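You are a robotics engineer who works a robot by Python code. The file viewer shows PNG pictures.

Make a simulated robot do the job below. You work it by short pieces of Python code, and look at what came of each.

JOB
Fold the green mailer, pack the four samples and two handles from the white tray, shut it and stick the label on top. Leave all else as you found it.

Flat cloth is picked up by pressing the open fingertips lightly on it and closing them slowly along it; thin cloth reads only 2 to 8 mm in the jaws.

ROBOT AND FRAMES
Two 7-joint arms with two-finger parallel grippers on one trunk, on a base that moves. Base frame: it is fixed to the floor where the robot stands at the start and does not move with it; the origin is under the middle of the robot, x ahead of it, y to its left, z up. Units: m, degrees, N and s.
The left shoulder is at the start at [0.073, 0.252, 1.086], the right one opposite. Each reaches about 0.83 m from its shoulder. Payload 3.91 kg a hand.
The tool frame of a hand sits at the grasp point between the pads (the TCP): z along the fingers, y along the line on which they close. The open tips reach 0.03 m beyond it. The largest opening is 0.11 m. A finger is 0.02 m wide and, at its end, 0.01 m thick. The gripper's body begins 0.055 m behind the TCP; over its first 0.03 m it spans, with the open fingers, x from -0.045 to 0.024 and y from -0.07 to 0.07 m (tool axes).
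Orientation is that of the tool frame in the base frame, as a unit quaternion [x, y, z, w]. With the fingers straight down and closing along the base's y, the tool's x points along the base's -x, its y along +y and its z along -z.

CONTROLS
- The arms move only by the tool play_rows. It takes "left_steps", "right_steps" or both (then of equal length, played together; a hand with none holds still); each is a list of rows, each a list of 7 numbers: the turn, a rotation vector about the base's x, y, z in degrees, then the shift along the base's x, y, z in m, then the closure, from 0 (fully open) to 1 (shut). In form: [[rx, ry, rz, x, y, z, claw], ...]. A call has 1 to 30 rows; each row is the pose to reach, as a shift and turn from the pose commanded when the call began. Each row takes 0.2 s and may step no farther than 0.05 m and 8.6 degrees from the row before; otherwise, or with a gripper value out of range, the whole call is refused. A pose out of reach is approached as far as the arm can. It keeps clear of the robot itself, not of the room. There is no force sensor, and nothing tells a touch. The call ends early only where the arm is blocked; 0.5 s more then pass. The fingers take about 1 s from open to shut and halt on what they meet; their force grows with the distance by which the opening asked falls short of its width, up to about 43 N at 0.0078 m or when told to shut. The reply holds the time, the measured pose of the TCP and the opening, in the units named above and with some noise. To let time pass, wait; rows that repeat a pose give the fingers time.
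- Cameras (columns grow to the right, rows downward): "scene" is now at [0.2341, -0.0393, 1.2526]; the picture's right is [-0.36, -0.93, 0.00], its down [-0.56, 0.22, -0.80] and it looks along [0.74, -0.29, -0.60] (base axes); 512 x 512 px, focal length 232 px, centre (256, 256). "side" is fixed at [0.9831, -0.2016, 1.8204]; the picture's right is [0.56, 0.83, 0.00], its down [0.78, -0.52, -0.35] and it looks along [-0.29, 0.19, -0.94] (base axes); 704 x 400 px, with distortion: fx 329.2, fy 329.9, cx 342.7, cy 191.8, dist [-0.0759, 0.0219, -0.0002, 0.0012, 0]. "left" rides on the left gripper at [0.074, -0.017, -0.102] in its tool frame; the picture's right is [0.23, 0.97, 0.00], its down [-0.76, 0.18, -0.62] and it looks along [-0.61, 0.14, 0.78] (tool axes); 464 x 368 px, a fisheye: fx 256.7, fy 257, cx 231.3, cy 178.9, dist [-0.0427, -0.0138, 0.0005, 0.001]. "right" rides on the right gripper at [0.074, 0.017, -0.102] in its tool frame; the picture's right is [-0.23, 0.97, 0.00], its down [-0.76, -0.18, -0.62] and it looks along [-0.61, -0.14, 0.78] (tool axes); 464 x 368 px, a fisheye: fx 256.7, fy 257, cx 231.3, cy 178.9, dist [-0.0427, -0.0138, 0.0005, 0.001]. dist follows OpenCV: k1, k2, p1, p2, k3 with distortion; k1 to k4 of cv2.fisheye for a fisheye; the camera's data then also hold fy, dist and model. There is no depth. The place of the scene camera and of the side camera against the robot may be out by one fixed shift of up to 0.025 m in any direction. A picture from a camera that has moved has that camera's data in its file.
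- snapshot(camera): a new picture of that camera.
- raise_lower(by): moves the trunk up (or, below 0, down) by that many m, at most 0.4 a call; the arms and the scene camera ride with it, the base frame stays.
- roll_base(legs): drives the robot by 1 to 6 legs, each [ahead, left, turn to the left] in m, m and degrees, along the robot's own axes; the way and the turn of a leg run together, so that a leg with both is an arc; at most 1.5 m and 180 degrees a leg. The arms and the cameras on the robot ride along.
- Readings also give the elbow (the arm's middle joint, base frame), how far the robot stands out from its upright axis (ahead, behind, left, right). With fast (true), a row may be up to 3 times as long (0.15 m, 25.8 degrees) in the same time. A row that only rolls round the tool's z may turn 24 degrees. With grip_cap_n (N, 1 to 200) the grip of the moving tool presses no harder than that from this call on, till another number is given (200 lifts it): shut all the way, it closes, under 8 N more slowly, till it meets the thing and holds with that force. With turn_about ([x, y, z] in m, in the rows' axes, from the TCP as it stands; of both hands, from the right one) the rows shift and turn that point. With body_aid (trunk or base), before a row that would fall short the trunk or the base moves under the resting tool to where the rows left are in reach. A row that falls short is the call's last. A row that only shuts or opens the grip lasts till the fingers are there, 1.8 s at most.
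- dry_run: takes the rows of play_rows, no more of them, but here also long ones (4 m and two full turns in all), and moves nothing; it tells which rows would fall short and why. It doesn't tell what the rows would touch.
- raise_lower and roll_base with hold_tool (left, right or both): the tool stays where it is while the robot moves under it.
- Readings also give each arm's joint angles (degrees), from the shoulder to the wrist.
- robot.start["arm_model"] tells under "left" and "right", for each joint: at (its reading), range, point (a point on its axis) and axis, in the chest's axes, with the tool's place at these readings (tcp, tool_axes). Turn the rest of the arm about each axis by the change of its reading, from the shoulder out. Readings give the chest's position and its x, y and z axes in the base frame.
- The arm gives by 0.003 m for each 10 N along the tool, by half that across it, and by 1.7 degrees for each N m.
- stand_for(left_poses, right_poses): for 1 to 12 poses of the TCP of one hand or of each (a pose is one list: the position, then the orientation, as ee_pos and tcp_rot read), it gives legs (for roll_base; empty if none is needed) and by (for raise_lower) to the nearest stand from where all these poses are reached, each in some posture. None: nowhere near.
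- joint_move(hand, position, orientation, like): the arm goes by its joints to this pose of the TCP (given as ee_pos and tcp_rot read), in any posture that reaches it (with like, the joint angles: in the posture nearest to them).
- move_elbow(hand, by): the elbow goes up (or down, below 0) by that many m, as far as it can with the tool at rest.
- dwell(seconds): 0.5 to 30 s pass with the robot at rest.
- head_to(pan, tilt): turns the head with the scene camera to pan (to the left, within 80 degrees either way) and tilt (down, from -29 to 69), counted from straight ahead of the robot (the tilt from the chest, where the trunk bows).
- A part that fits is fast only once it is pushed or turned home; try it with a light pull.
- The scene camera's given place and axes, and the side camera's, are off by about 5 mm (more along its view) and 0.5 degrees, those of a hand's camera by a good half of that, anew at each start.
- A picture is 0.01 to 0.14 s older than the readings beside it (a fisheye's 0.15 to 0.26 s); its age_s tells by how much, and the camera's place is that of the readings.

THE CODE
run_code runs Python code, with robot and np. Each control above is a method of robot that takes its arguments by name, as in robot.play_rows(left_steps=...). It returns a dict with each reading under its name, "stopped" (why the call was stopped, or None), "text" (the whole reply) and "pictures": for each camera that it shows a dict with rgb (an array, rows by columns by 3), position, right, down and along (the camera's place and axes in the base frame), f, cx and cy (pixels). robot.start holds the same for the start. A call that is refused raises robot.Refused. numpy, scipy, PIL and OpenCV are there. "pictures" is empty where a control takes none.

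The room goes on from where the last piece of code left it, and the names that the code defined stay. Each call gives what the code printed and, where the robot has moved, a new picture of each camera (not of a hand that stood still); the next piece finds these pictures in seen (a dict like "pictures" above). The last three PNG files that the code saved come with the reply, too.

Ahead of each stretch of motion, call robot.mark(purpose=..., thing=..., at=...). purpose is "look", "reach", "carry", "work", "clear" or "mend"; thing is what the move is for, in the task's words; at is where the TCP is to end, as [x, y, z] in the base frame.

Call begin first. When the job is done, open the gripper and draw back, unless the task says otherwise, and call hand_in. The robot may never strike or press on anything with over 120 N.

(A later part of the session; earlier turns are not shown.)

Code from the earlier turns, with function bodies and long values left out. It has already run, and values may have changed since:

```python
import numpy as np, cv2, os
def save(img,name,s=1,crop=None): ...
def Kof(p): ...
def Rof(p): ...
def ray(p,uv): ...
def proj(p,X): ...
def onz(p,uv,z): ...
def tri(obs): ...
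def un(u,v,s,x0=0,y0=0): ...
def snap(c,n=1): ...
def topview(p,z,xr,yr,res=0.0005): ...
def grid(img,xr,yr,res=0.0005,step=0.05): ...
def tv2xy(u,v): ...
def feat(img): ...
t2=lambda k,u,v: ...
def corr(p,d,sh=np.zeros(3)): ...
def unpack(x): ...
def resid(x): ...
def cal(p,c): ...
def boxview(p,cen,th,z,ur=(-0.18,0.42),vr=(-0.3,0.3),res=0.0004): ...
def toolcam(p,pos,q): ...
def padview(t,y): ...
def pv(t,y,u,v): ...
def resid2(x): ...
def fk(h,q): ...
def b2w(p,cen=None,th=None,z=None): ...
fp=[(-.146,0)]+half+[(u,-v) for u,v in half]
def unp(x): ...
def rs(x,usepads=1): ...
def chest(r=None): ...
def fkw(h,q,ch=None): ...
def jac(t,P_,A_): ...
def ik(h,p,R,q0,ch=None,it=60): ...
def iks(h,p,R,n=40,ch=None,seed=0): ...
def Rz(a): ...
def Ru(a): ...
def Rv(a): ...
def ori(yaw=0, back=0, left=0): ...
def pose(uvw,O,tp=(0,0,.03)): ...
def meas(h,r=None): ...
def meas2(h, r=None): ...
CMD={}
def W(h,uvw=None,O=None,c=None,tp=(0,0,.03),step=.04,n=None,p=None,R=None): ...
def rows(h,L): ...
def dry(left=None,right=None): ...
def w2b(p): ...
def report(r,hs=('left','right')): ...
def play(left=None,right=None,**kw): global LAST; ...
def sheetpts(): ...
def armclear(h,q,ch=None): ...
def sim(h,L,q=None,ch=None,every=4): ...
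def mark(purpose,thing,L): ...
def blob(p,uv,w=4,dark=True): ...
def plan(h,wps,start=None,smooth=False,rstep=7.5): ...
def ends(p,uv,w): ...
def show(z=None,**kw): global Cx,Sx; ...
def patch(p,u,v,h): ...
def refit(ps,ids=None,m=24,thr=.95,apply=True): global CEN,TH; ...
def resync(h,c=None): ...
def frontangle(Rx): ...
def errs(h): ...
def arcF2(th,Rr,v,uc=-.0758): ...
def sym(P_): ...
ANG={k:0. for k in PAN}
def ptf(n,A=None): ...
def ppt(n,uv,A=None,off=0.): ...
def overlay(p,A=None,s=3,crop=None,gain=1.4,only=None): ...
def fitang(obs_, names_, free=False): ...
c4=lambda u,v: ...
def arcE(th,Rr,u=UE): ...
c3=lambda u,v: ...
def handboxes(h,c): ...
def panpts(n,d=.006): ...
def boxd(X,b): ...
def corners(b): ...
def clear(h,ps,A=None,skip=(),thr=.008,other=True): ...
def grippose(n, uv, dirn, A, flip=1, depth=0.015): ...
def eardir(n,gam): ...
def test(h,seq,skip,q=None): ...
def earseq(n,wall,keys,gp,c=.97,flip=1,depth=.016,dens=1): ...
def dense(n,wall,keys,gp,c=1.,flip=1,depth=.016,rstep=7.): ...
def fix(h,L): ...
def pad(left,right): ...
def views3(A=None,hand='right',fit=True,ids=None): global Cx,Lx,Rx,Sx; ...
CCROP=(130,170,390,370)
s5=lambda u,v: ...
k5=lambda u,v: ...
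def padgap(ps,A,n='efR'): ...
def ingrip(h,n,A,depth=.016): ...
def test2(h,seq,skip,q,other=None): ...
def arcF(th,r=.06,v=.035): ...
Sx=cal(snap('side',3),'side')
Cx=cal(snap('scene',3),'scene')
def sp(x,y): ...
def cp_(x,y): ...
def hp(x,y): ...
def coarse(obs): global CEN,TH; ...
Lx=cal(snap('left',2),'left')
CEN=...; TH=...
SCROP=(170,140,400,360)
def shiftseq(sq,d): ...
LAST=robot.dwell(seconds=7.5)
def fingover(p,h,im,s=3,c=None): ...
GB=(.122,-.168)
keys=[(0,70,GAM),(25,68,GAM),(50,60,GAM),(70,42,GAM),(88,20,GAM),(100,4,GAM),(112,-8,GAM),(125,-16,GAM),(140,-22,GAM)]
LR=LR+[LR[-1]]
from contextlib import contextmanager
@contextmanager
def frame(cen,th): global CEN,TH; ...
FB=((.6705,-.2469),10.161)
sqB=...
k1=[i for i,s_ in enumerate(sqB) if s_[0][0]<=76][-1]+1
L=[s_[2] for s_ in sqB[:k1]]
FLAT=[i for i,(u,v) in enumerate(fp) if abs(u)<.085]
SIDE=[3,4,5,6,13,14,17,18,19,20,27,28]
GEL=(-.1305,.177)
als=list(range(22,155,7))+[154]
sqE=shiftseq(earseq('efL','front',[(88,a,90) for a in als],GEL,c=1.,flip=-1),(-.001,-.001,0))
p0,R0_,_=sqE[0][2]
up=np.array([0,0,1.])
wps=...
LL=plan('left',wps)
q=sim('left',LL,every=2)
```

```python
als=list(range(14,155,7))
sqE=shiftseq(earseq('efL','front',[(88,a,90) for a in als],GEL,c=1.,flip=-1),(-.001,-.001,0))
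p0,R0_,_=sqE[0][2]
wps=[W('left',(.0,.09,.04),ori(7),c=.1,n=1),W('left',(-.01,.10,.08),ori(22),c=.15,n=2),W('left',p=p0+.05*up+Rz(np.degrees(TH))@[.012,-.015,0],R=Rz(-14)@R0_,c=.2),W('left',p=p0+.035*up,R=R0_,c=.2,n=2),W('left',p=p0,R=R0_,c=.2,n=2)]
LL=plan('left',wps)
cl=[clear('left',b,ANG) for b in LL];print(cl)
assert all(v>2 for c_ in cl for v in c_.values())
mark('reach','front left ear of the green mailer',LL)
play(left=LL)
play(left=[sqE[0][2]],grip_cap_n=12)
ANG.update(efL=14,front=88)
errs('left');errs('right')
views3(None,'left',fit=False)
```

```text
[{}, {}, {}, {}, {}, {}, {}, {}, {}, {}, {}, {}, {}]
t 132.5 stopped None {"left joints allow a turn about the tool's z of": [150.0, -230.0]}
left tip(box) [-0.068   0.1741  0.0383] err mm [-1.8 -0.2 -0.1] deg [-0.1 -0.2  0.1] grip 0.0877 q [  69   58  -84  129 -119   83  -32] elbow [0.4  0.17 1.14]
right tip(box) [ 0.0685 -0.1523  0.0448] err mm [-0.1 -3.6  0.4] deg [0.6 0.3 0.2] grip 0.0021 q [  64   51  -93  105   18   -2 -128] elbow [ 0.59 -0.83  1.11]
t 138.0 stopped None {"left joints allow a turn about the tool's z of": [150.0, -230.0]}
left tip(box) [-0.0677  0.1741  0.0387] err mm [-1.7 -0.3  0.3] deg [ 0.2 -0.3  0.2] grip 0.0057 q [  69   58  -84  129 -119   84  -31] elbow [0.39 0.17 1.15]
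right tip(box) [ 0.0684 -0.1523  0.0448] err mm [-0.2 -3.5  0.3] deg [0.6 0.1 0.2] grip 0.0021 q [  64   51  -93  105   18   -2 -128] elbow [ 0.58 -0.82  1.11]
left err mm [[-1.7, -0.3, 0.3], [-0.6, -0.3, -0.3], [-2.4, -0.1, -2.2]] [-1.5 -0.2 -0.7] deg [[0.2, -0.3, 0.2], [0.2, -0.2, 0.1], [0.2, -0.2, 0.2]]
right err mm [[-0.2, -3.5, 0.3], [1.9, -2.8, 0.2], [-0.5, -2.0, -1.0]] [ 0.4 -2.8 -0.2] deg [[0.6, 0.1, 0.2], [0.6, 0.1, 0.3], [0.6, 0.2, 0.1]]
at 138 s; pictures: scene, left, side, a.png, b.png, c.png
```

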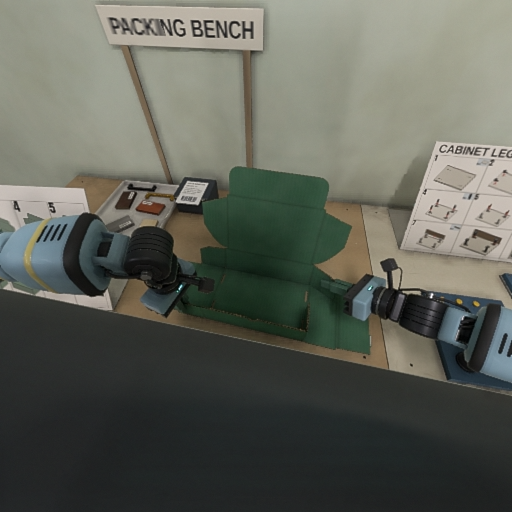

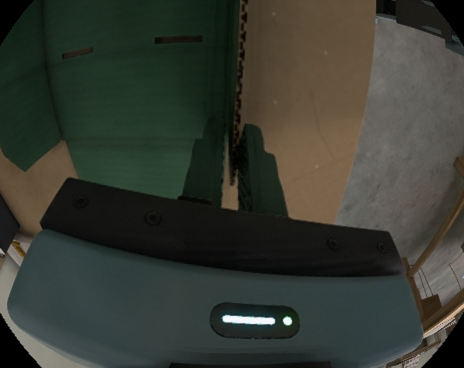

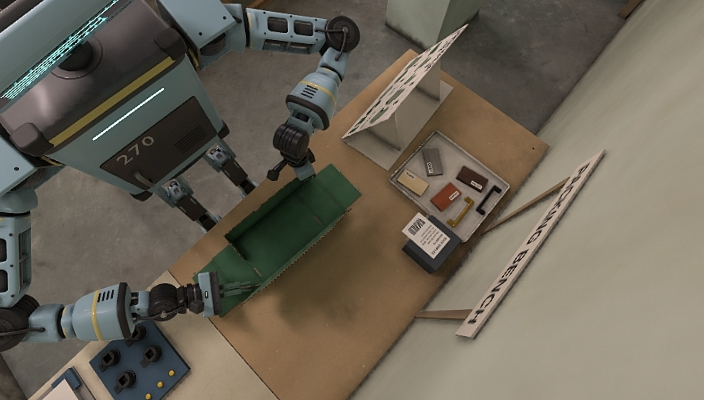

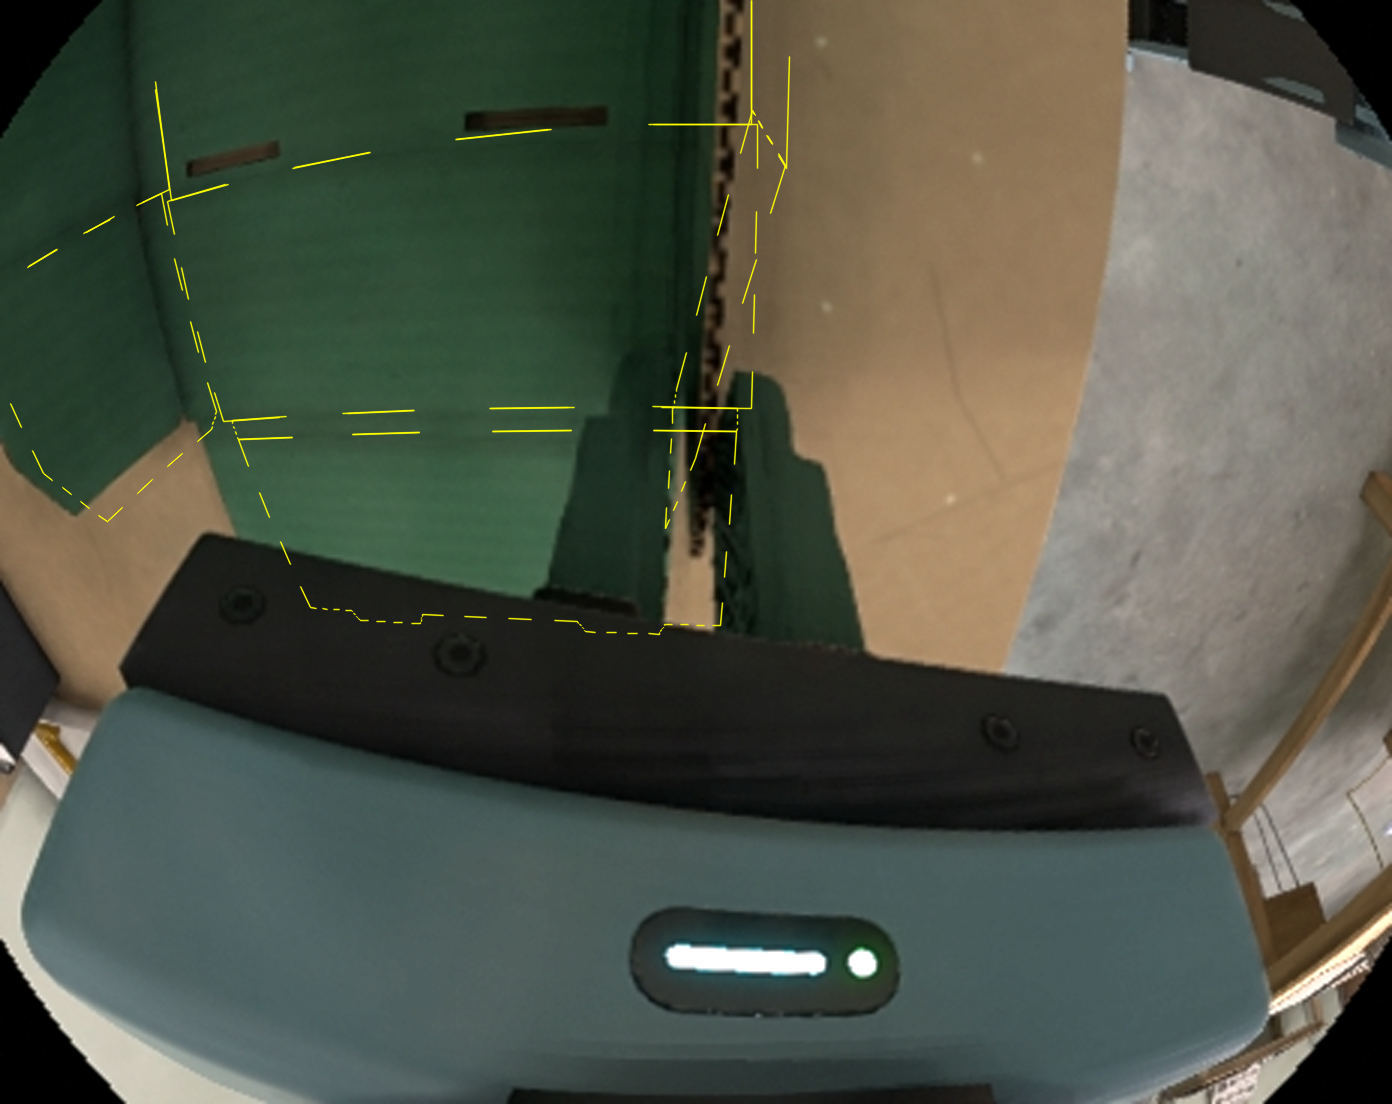

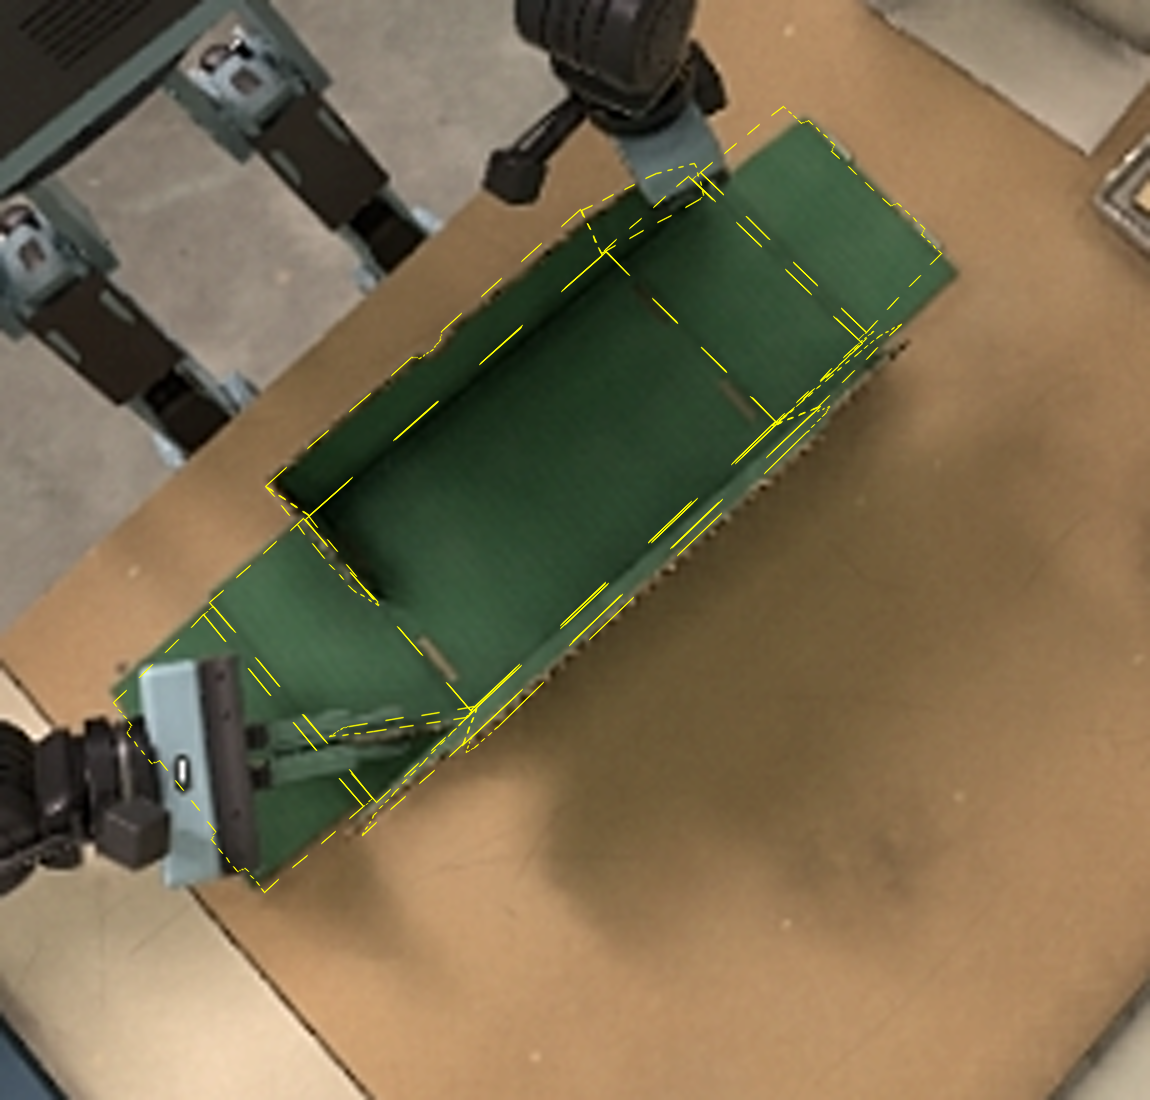

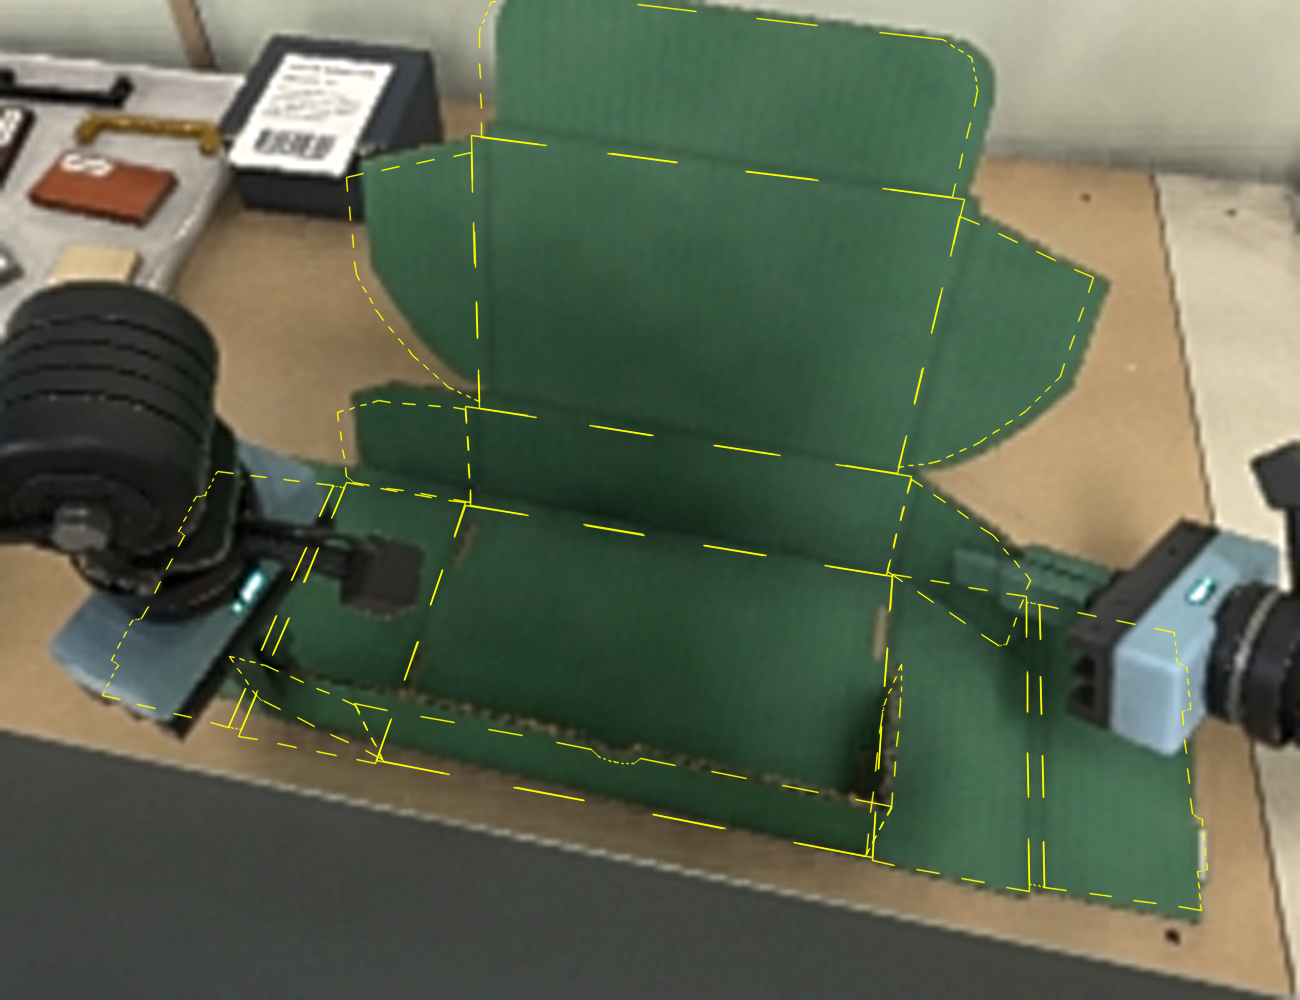

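```python
coarse([(Sx,(-.0725,.2725),sp(800,121)),(Sx,(.0725,.2725),sp(959,272)),(Sx,(-.0725,-.2725),sp(110,690)),(Sx,(.041,-.1155),sp(436,657)),(Sx,(.041,.1155),sp(738,401))])
refit([Sx],ids=SIDE,thr=.9)
ANG.update(efL=0,front=89)
save(overlay(Lx),'a.png');save(overlay(Sx,s=5,crop=SCROP),'b.png');save(overlay(Cx,s=5,crop=CCROP),'c.png')
for tw in (88,90,92):
  for al in(0,4):
    A=dict(ANG);A.update(front=tw,efL=al);q,Ob=ingrip('left','efL',A);print(tw,al,q.round(4),'y',Ob[:,1].round(3))
q,Ob=ingrip('right','ebR',dict(ANG,ebR=33));print(q.round(4),Ob[:,1].round(3))
```

```text
[ 0.6746 -0.244 ] 7.90094643492107 [ 0.7 -0.4 -0.5  0.3  0.3  0.1  0.2  0.  -0.7 -0.1]
refit n 6 shift mm [-0.3  0.1] deg -0.07 med res 0.0004
CEN [ 0.6744 -0.244 ] 7.834949227567219
88 0 [-0.131   0.1708  0.0022] y [-0.    0.2  -0.98]
88 4 [-0.131   0.1707 -0.0014] y [-0.     0.131 -0.991]
90 0 [-0.131   0.1708  0.0003] y [ 0.034  0.2   -0.979]
90 4 [-0.131   0.1706 -0.0033] y [ 0.034  0.131 -0.991]
92 0 [-0.1309  0.1708 -0.0015] y [ 0.068  0.2   -0.977]
92 4 [-0.1309  0.1705 -0.0051] y [ 0.068  0.131 -0.989]
[ 0.1223 -0.1668  0.0016] [ 0.012  0.011 -1.   ]
at 138 s; pictures: a.png, b.png, c.png
```

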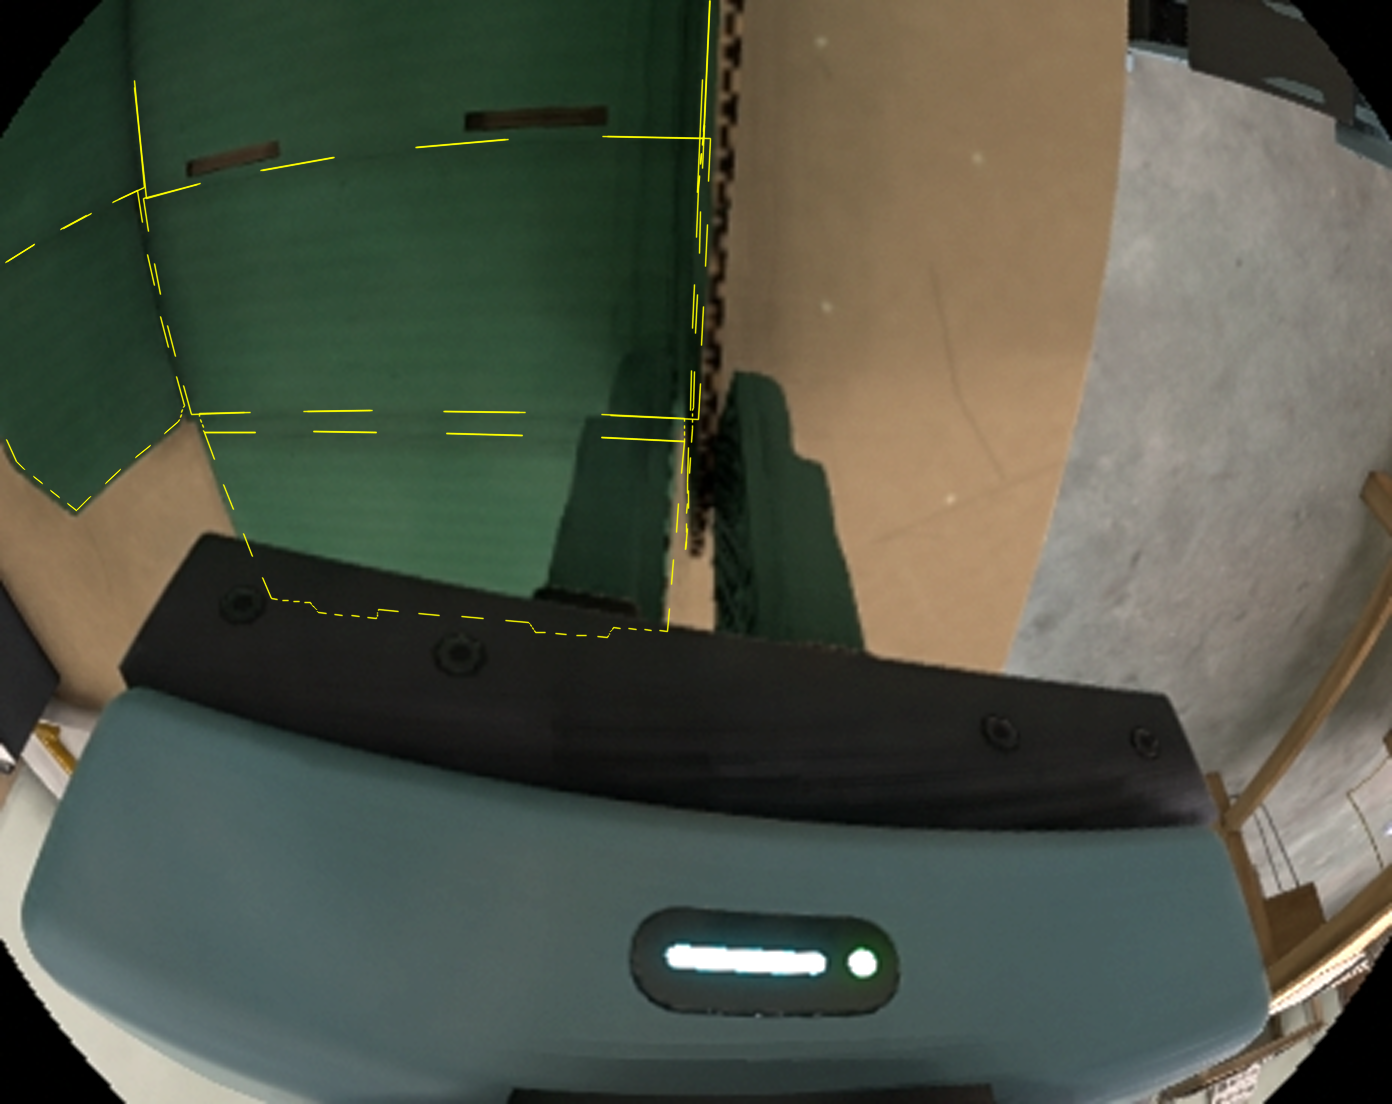

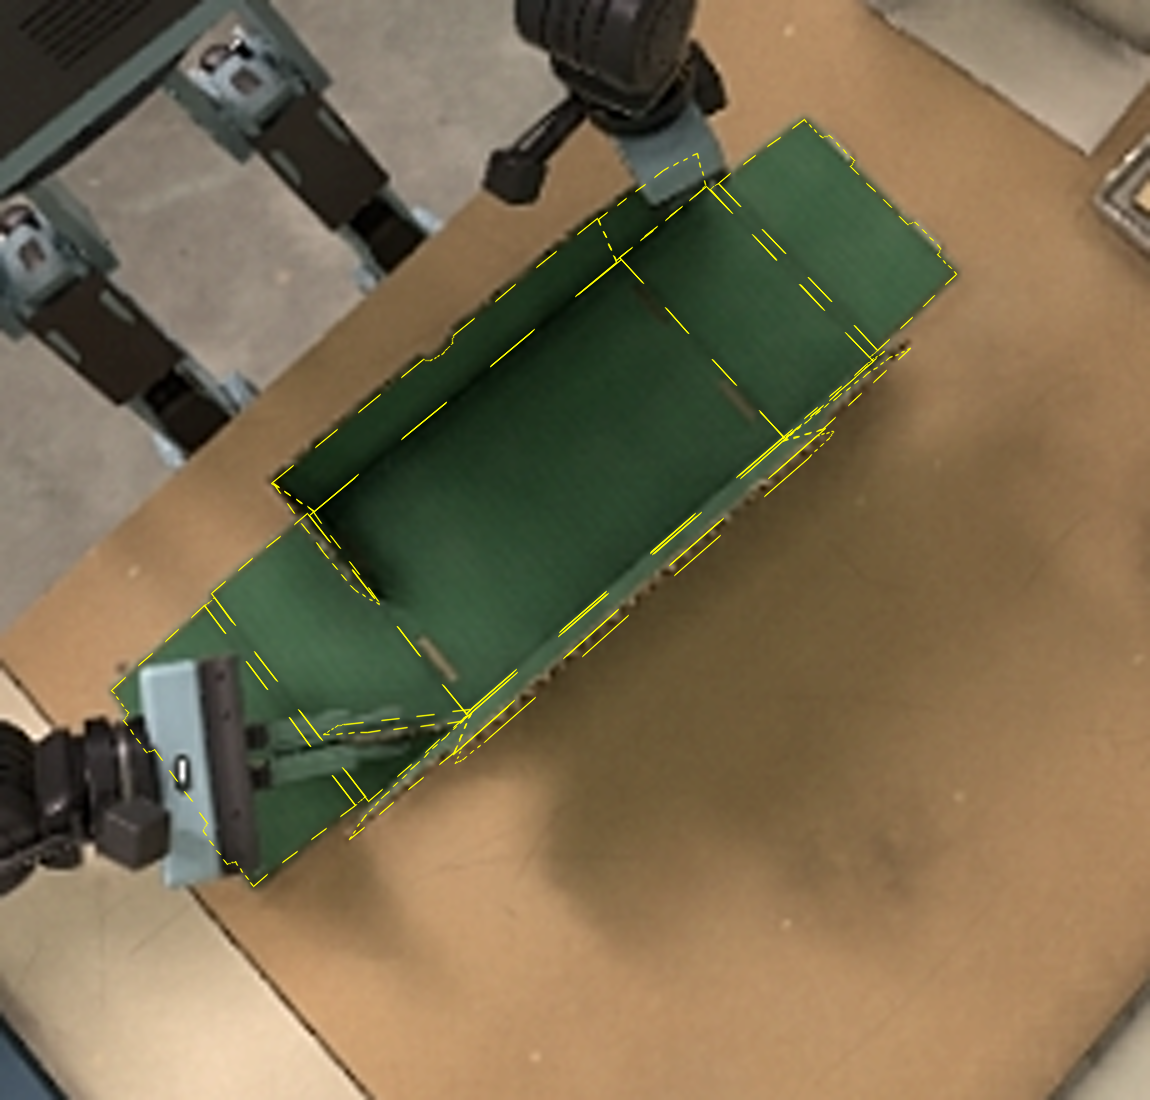

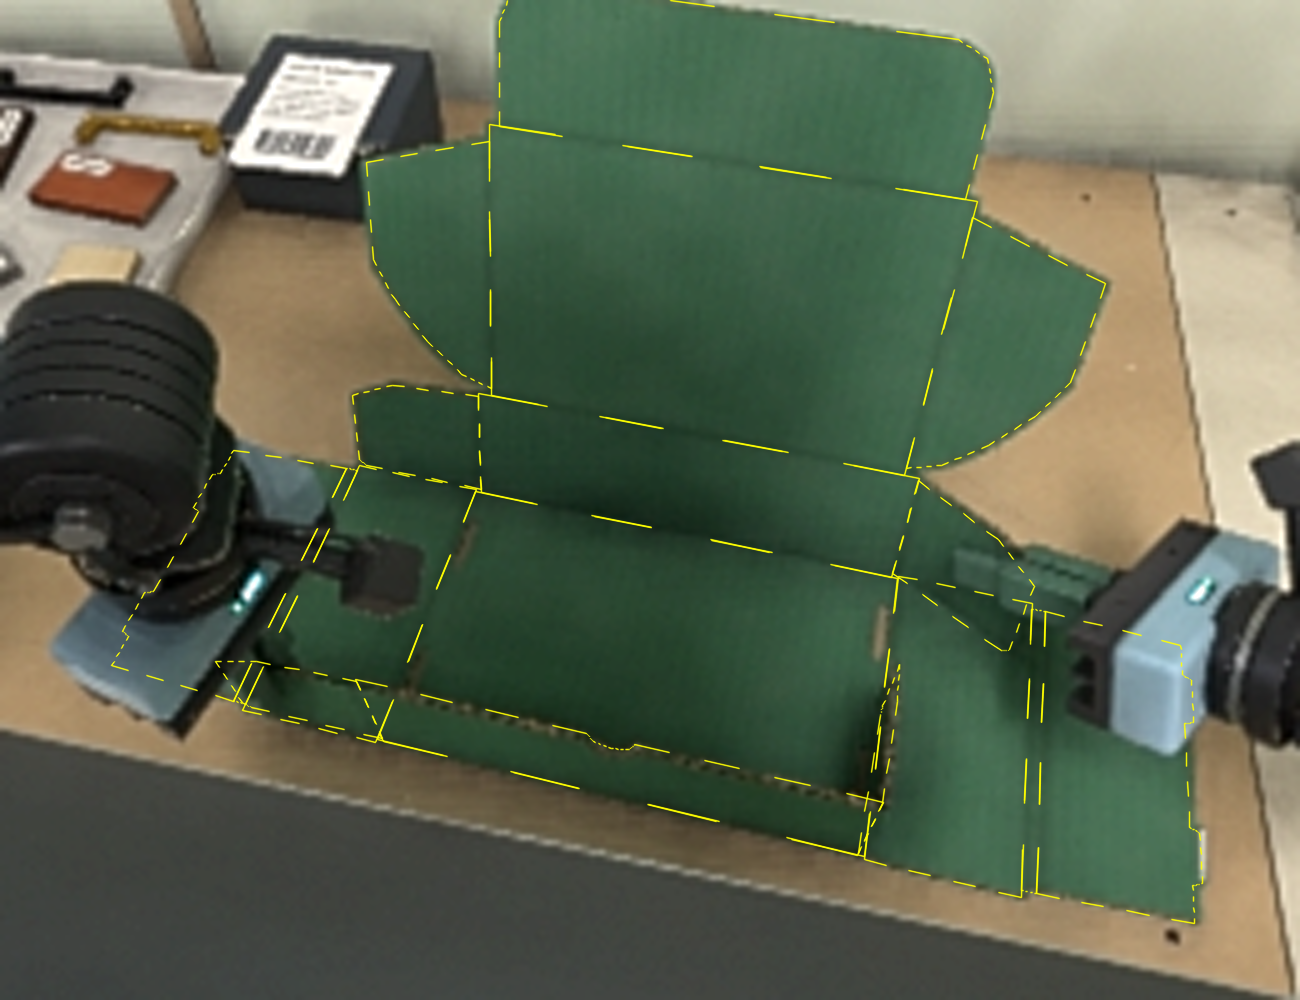

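```python
GEL=(-.131,.171)
als=[12,12]+list(range(19,155,7))+[154]
sqE=shiftseq(earseq('efL','front',[(87.5,a,90) for a in als],GEL,c=1.,flip=-1),(-.001,-.0005,0))
L=[s_[2] for s_ in sqE];sim('left',L,every=6)
mark('work','front left ear of the green mailer',L)
play(left=L);tE=LAST['t']
ANG.update(efL=154,front=87.5)
errs('left');errs('right')
views3(None,'left',fit=True,ids=SIDE)
```

```text
left 5 [  74.   54.  -87.  123. -116.   83.  -61.] err 0.0000 elbow [0.42 0.16 1.15] sheet 0.11
  left 11 [  79.   47.  -91.  119. -114.   82. -100.] err 0.0000 elbow [0.46 0.13 1.15] sheet 0.10
  left 17 [  82.   41.  -96.  119. -114.   81. -135.] err 0.0000 elbow [0.49 0.11 1.16] sheet 0.10
  left 22 [  85.   39. -100.  122. -114.   80. -159.] err 0.0001 elbow [0.5  0.1  1.16] sheet 0.10
left max err 0.0001 min sheet clearance 0.099
t 143.0 stopped None {"left joints allow a turn about the tool's z of": [20.0, -350.0]}
left tip(box) [-0.0589  0.0718  0.039 ] err mm [-1.1  0.1 -0.4] deg [-0.1  0.   0.1] grip 0.0026 q [  84   39 -100  122 -115   80 -159] elbow [0.5  0.1  1.16]
right tip(box) [ 0.0711 -0.1488  0.0444] err mm [ 0.8 -2.6  0. ] deg [ 0.4  0.2 -0.3] grip 0.0021 q [  64   51  -92  105   18   -2 -128] elbow [ 0.58 -0.83  1.11]
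left err mm [[-1.1, 0.1, -0.4], [-1.9, -0.5, 0.1], [-1.8, 1.1, -1.9]] [-1.6  0.2 -0.7] deg [[-0.1, 0.0, 0.1], [-0.2, -0.0, -0.0], [-0.1, 0.0, 0.0]]
right err mm [[0.8, -2.6, 0.0], [1.8, -3.9, -0.1], [0.6, -3.0, -1.2]] [ 1.1 -3.2 -0.4] deg [[0.4, 0.2, -0.3], [0.5, 0.2, 0.0], [0.5, 0.3, -0.2]]
refit n 6 shift mm [ 0.3 -1.3] deg 0.38 med res 0.0004
CEN [ 0.6748 -0.2452] 8.217491379784066
at 143 s; pictures: scene, left, side, a.png, b.png, c.png
```

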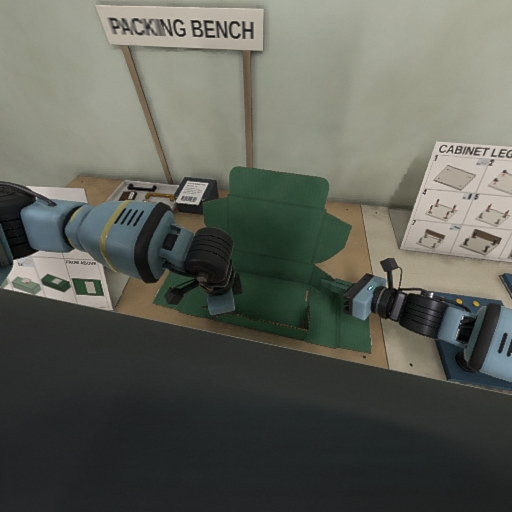

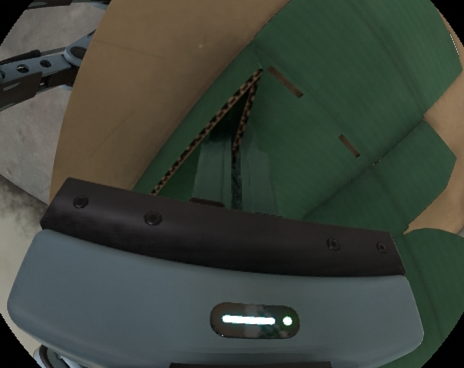

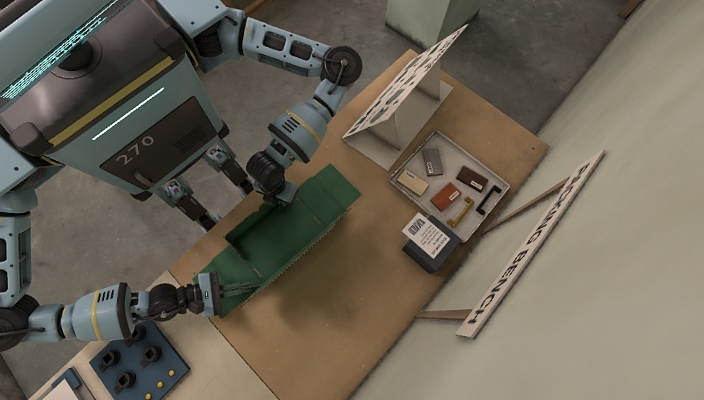

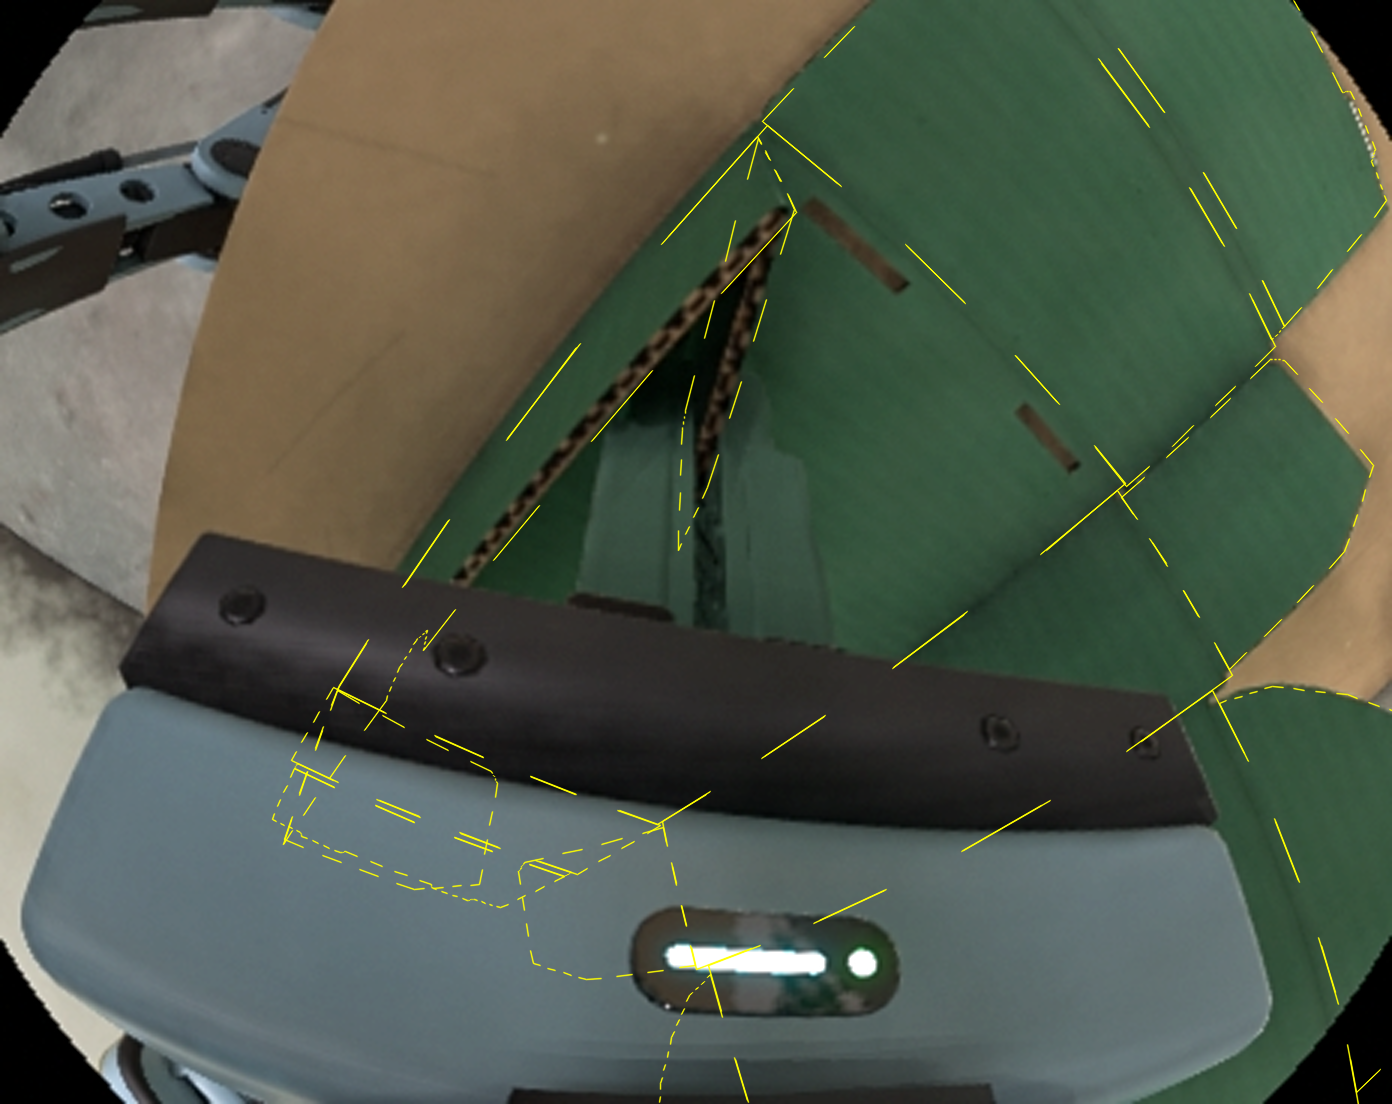

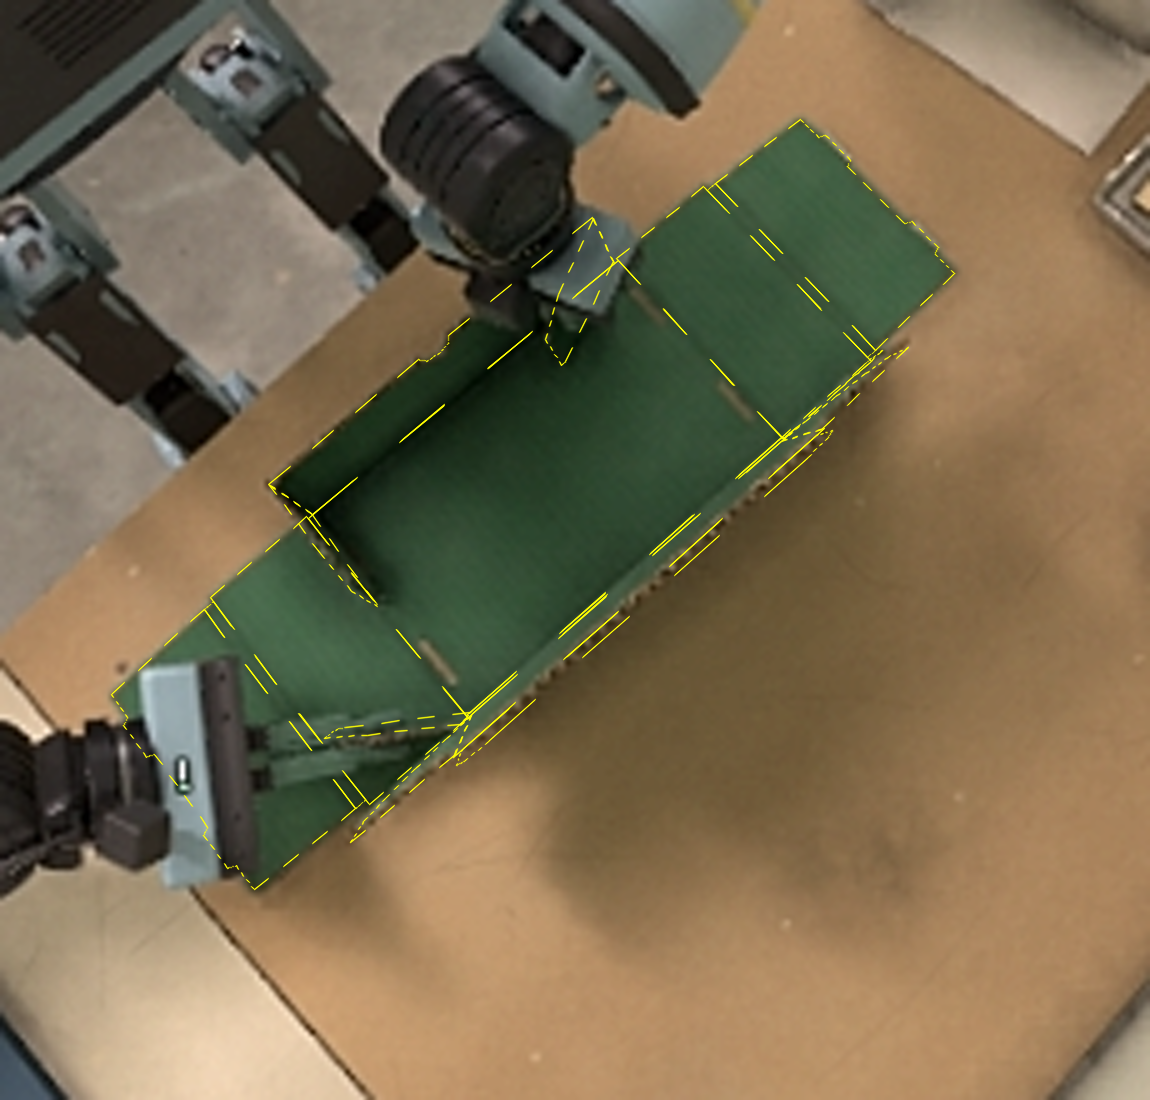

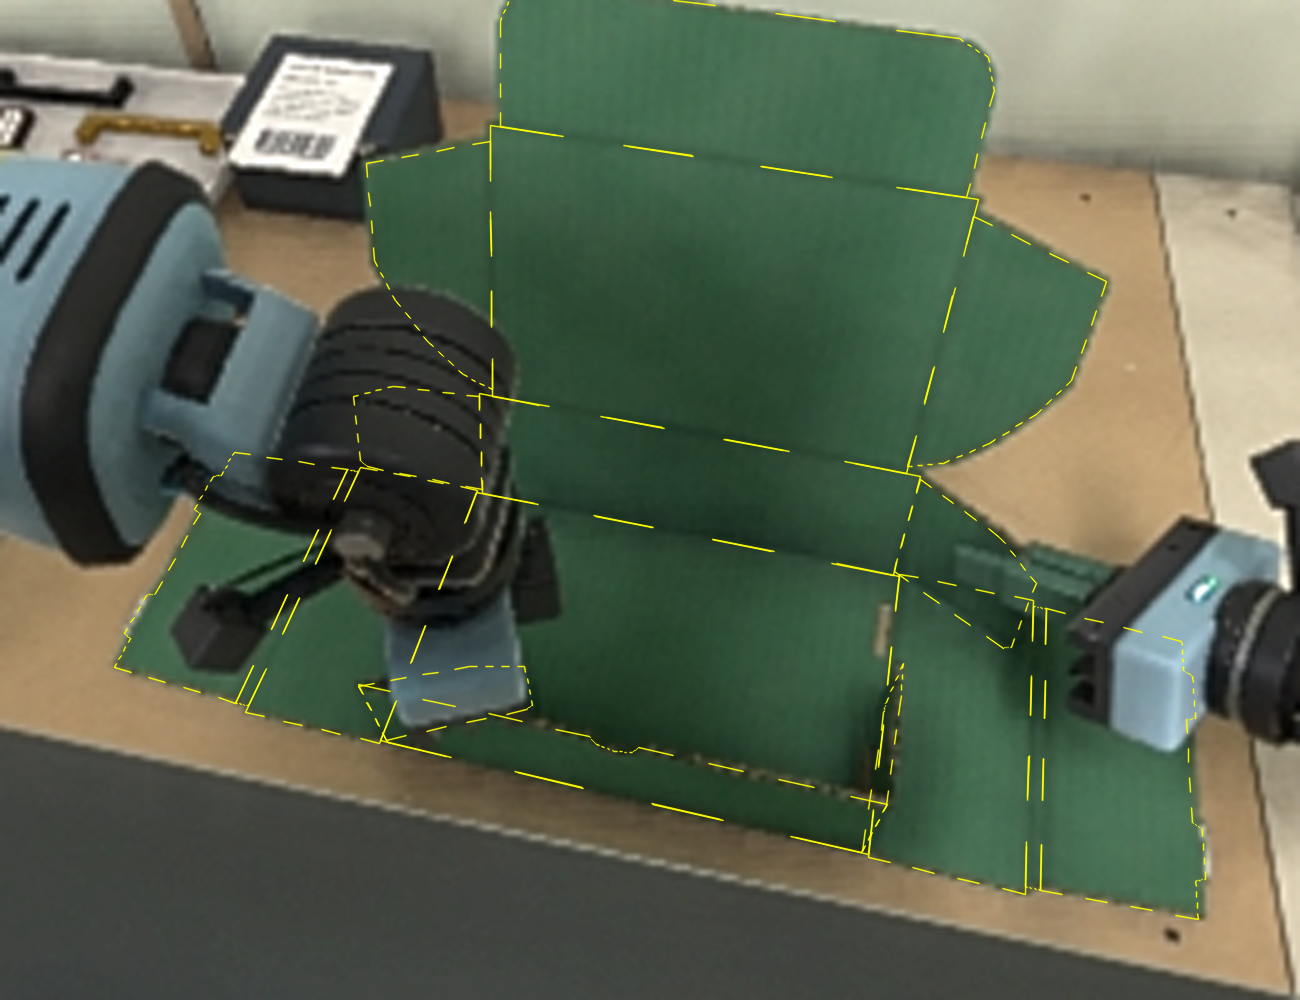

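```python
p,R,c=CMD['left'];print(np.round(Rz(-np.degrees(TH))@R,2))
wps=[W('left',p=p+.009*R[:,1],R=R,c=.8,n=2),W('left',(-.033,.087,.05),ori(-60),c=.72,n=2),W('left',(-.02,.102,.087),ori(-50),c=.72,n=2),W('left',(-.02,.19,.085),ori(-20,left=4),c=.9),W('left',(-.02,.25,.02),ori(0,left=8),c=1.),W('left',(-.02,.252,.006),ori(0,left=8),c=1.,n=1),W('left',(-.02,.252,.001),ori(0,left=8),c=1.,n=1)]
LL=plan('left',wps);print(len(LL));q=sim('left',LL,every=3)
A=dict(ANG);A['efL']=92
print([clear('left',b,A) for b in LL[5:]])
for th in (90,105,120,130,140,145):
    A['back']=th;print(th,clear('left',LL[-1],A,skip=('inL',),thr=.03))
q_,Ob=ingrip('right','ebR',dict(ANG,ebR=33));print(q_.round(4),Ob.round(3))
```

```text
[[-0.43  0.9   0.04]
 [ 0.9   0.43 -0.  ]
 [-0.02  0.04 -1.  ]]
16
  left 2 [  85.   40.  -99.  119. -111.   80. -162.] err 0.0000 elbow [0.5  0.11 1.17] sheet 0.10
  left 5 [  89.   43.  -94.  118. -103.   83. -155.] err 0.0000 elbow [0.49 0.12 1.19] sheet 0.11
  left 8 [  87.   53.  -93.  119. -102.   80. -146.] err 0.0000 elbow [0.45 0.16 1.19] sheet 0.11
  left 11 [  84.   62.  -92.  117. -102.   74. -139.] err 0.0000 elbow [0.4  0.18 1.19] sheet 0.08
  left 14 [  77.   65.  -93.  110. -102.   65. -136.] err 0.0000 elbow [0.37 0.19 1.18] sheet 0.03
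  left 15 [  77.   65.  -94.  109. -103.   64. -136.] err 0.0001 elbow [0.37 0.19 1.17] sheet 0.03
left max err 0.0001 min sheet clearance 0.032
[{}, {}, {}, {}, {}, {}, {}, {}, {}, {'tip+1/inL': 2, 'tip-1/inL': 3}, {'tip+1/inL': -3, 'tip-1/inL': -2}]
90 {'fing+1/bench': 28}
105 {'fing+1/bench': 28}
120 {'fing+1/bench': 28, 'body/dustL': 30}
130 {'fing+1/bench': 28, 'rail/dustL': 28, 'body/dustL': 28}
140 {'fing+1/bench': 28, 'rail/dustL': 25, 'body/dustL': 27}
145 {'fing+1/bench': 28, 'rail/dustL': 25, 'body/dustL': 29}
[ 0.122  -0.1668  0.0031] [[ 0.956  0.011 -0.294]
 [ 0.294  0.004  0.956]
 [ 0.012 -1.     0.001]]
at 143 s; pictures: none, as the robot has not moved
```

```python
wps=[W('left',p=p+.009*R[:,1],R=R,c=.8,n=2),W('left',(-.033,.087,.05),ori(-60),c=.72,n=2),W('left',(-.02,.102,.087),ori(-50),c=.72,n=2),W('left',(-.025,.19,.085),ori(-20,left=1),c=.85),W('left',(-.03,.248,.02),ori(0,left=1),c=.9),W('left',(-.03,.25,.006),ori(0,left=1),c=.9,n=1),W('left',(-.03,.25,.000),ori(0,left=1),c=.9,n=1)]
LL=plan('left',wps);q=sim('left',LL,every=0)
A['back']=140;print(clear('left',LL[-1],A,skip=('inL',),thr=.03))
LAST=robot.dwell(seconds=8.5)
mark('clear','front left ear of the green mailer',LL)
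play(left=LL,grip_cap_n=200)
ANG.update(efL=90,front=85)
errs('left');errs('right')
views3(None,'left',fit=True,ids=SIDE)
```

```text
left max err 0.0001 min sheet clearance 0.056
{'fing+1/bench': 30, 'rail/dustL': 13, 'body/dustL': 13}
t 155.2 stopped None {"left joints allow a turn about the tool's z of": [40.0, -300.0]}
left tip(box) [-0.0313  0.252   0.0037] err mm [-1.3  1.8  3.7] deg [0.3 0.1 0.4] grip 0.0112 q [  77   63  -95  113 -110   70 -128] elbow [0.38 0.18 1.18]
right tip(box) [ 0.0698 -0.1492  0.0455] err mm [ 0.6 -3.7  1.1] deg [ 0.4 -0.1 -0.4] grip 0.0021 q [  63   51  -92  105   18   -2 -128] elbow [ 0.58 -0.83  1.1 ]
left err mm [[-1.3, 1.8, 3.7], [-1.7, 0.9, 3.0], [-2.3, 2.4, 4.1]] [-1.7  1.7  3.6] deg [[0.3, 0.1, 0.4], [0.2, -0.1, 0.5], [0.3, 0.1, 0.4]]
right err mm [[0.6, -3.7, 1.1], [0.5, -5.3, -0.6], [1.2, -2.7, 2.5]] [ 0.8 -3.9  1. ] deg [[0.4, -0.1, -0.4], [0.4, -0.1, -0.3], [0.4, -0.1, -0.3]]
refit n 4 shift mm [ 0.2 -0.7] deg 0.37 med res 0.0005
CEN [ 0.6751 -0.2458] 8.589212318471446
at 155 s; pictures: scene, left, side, a.png, b.png, c.png
```

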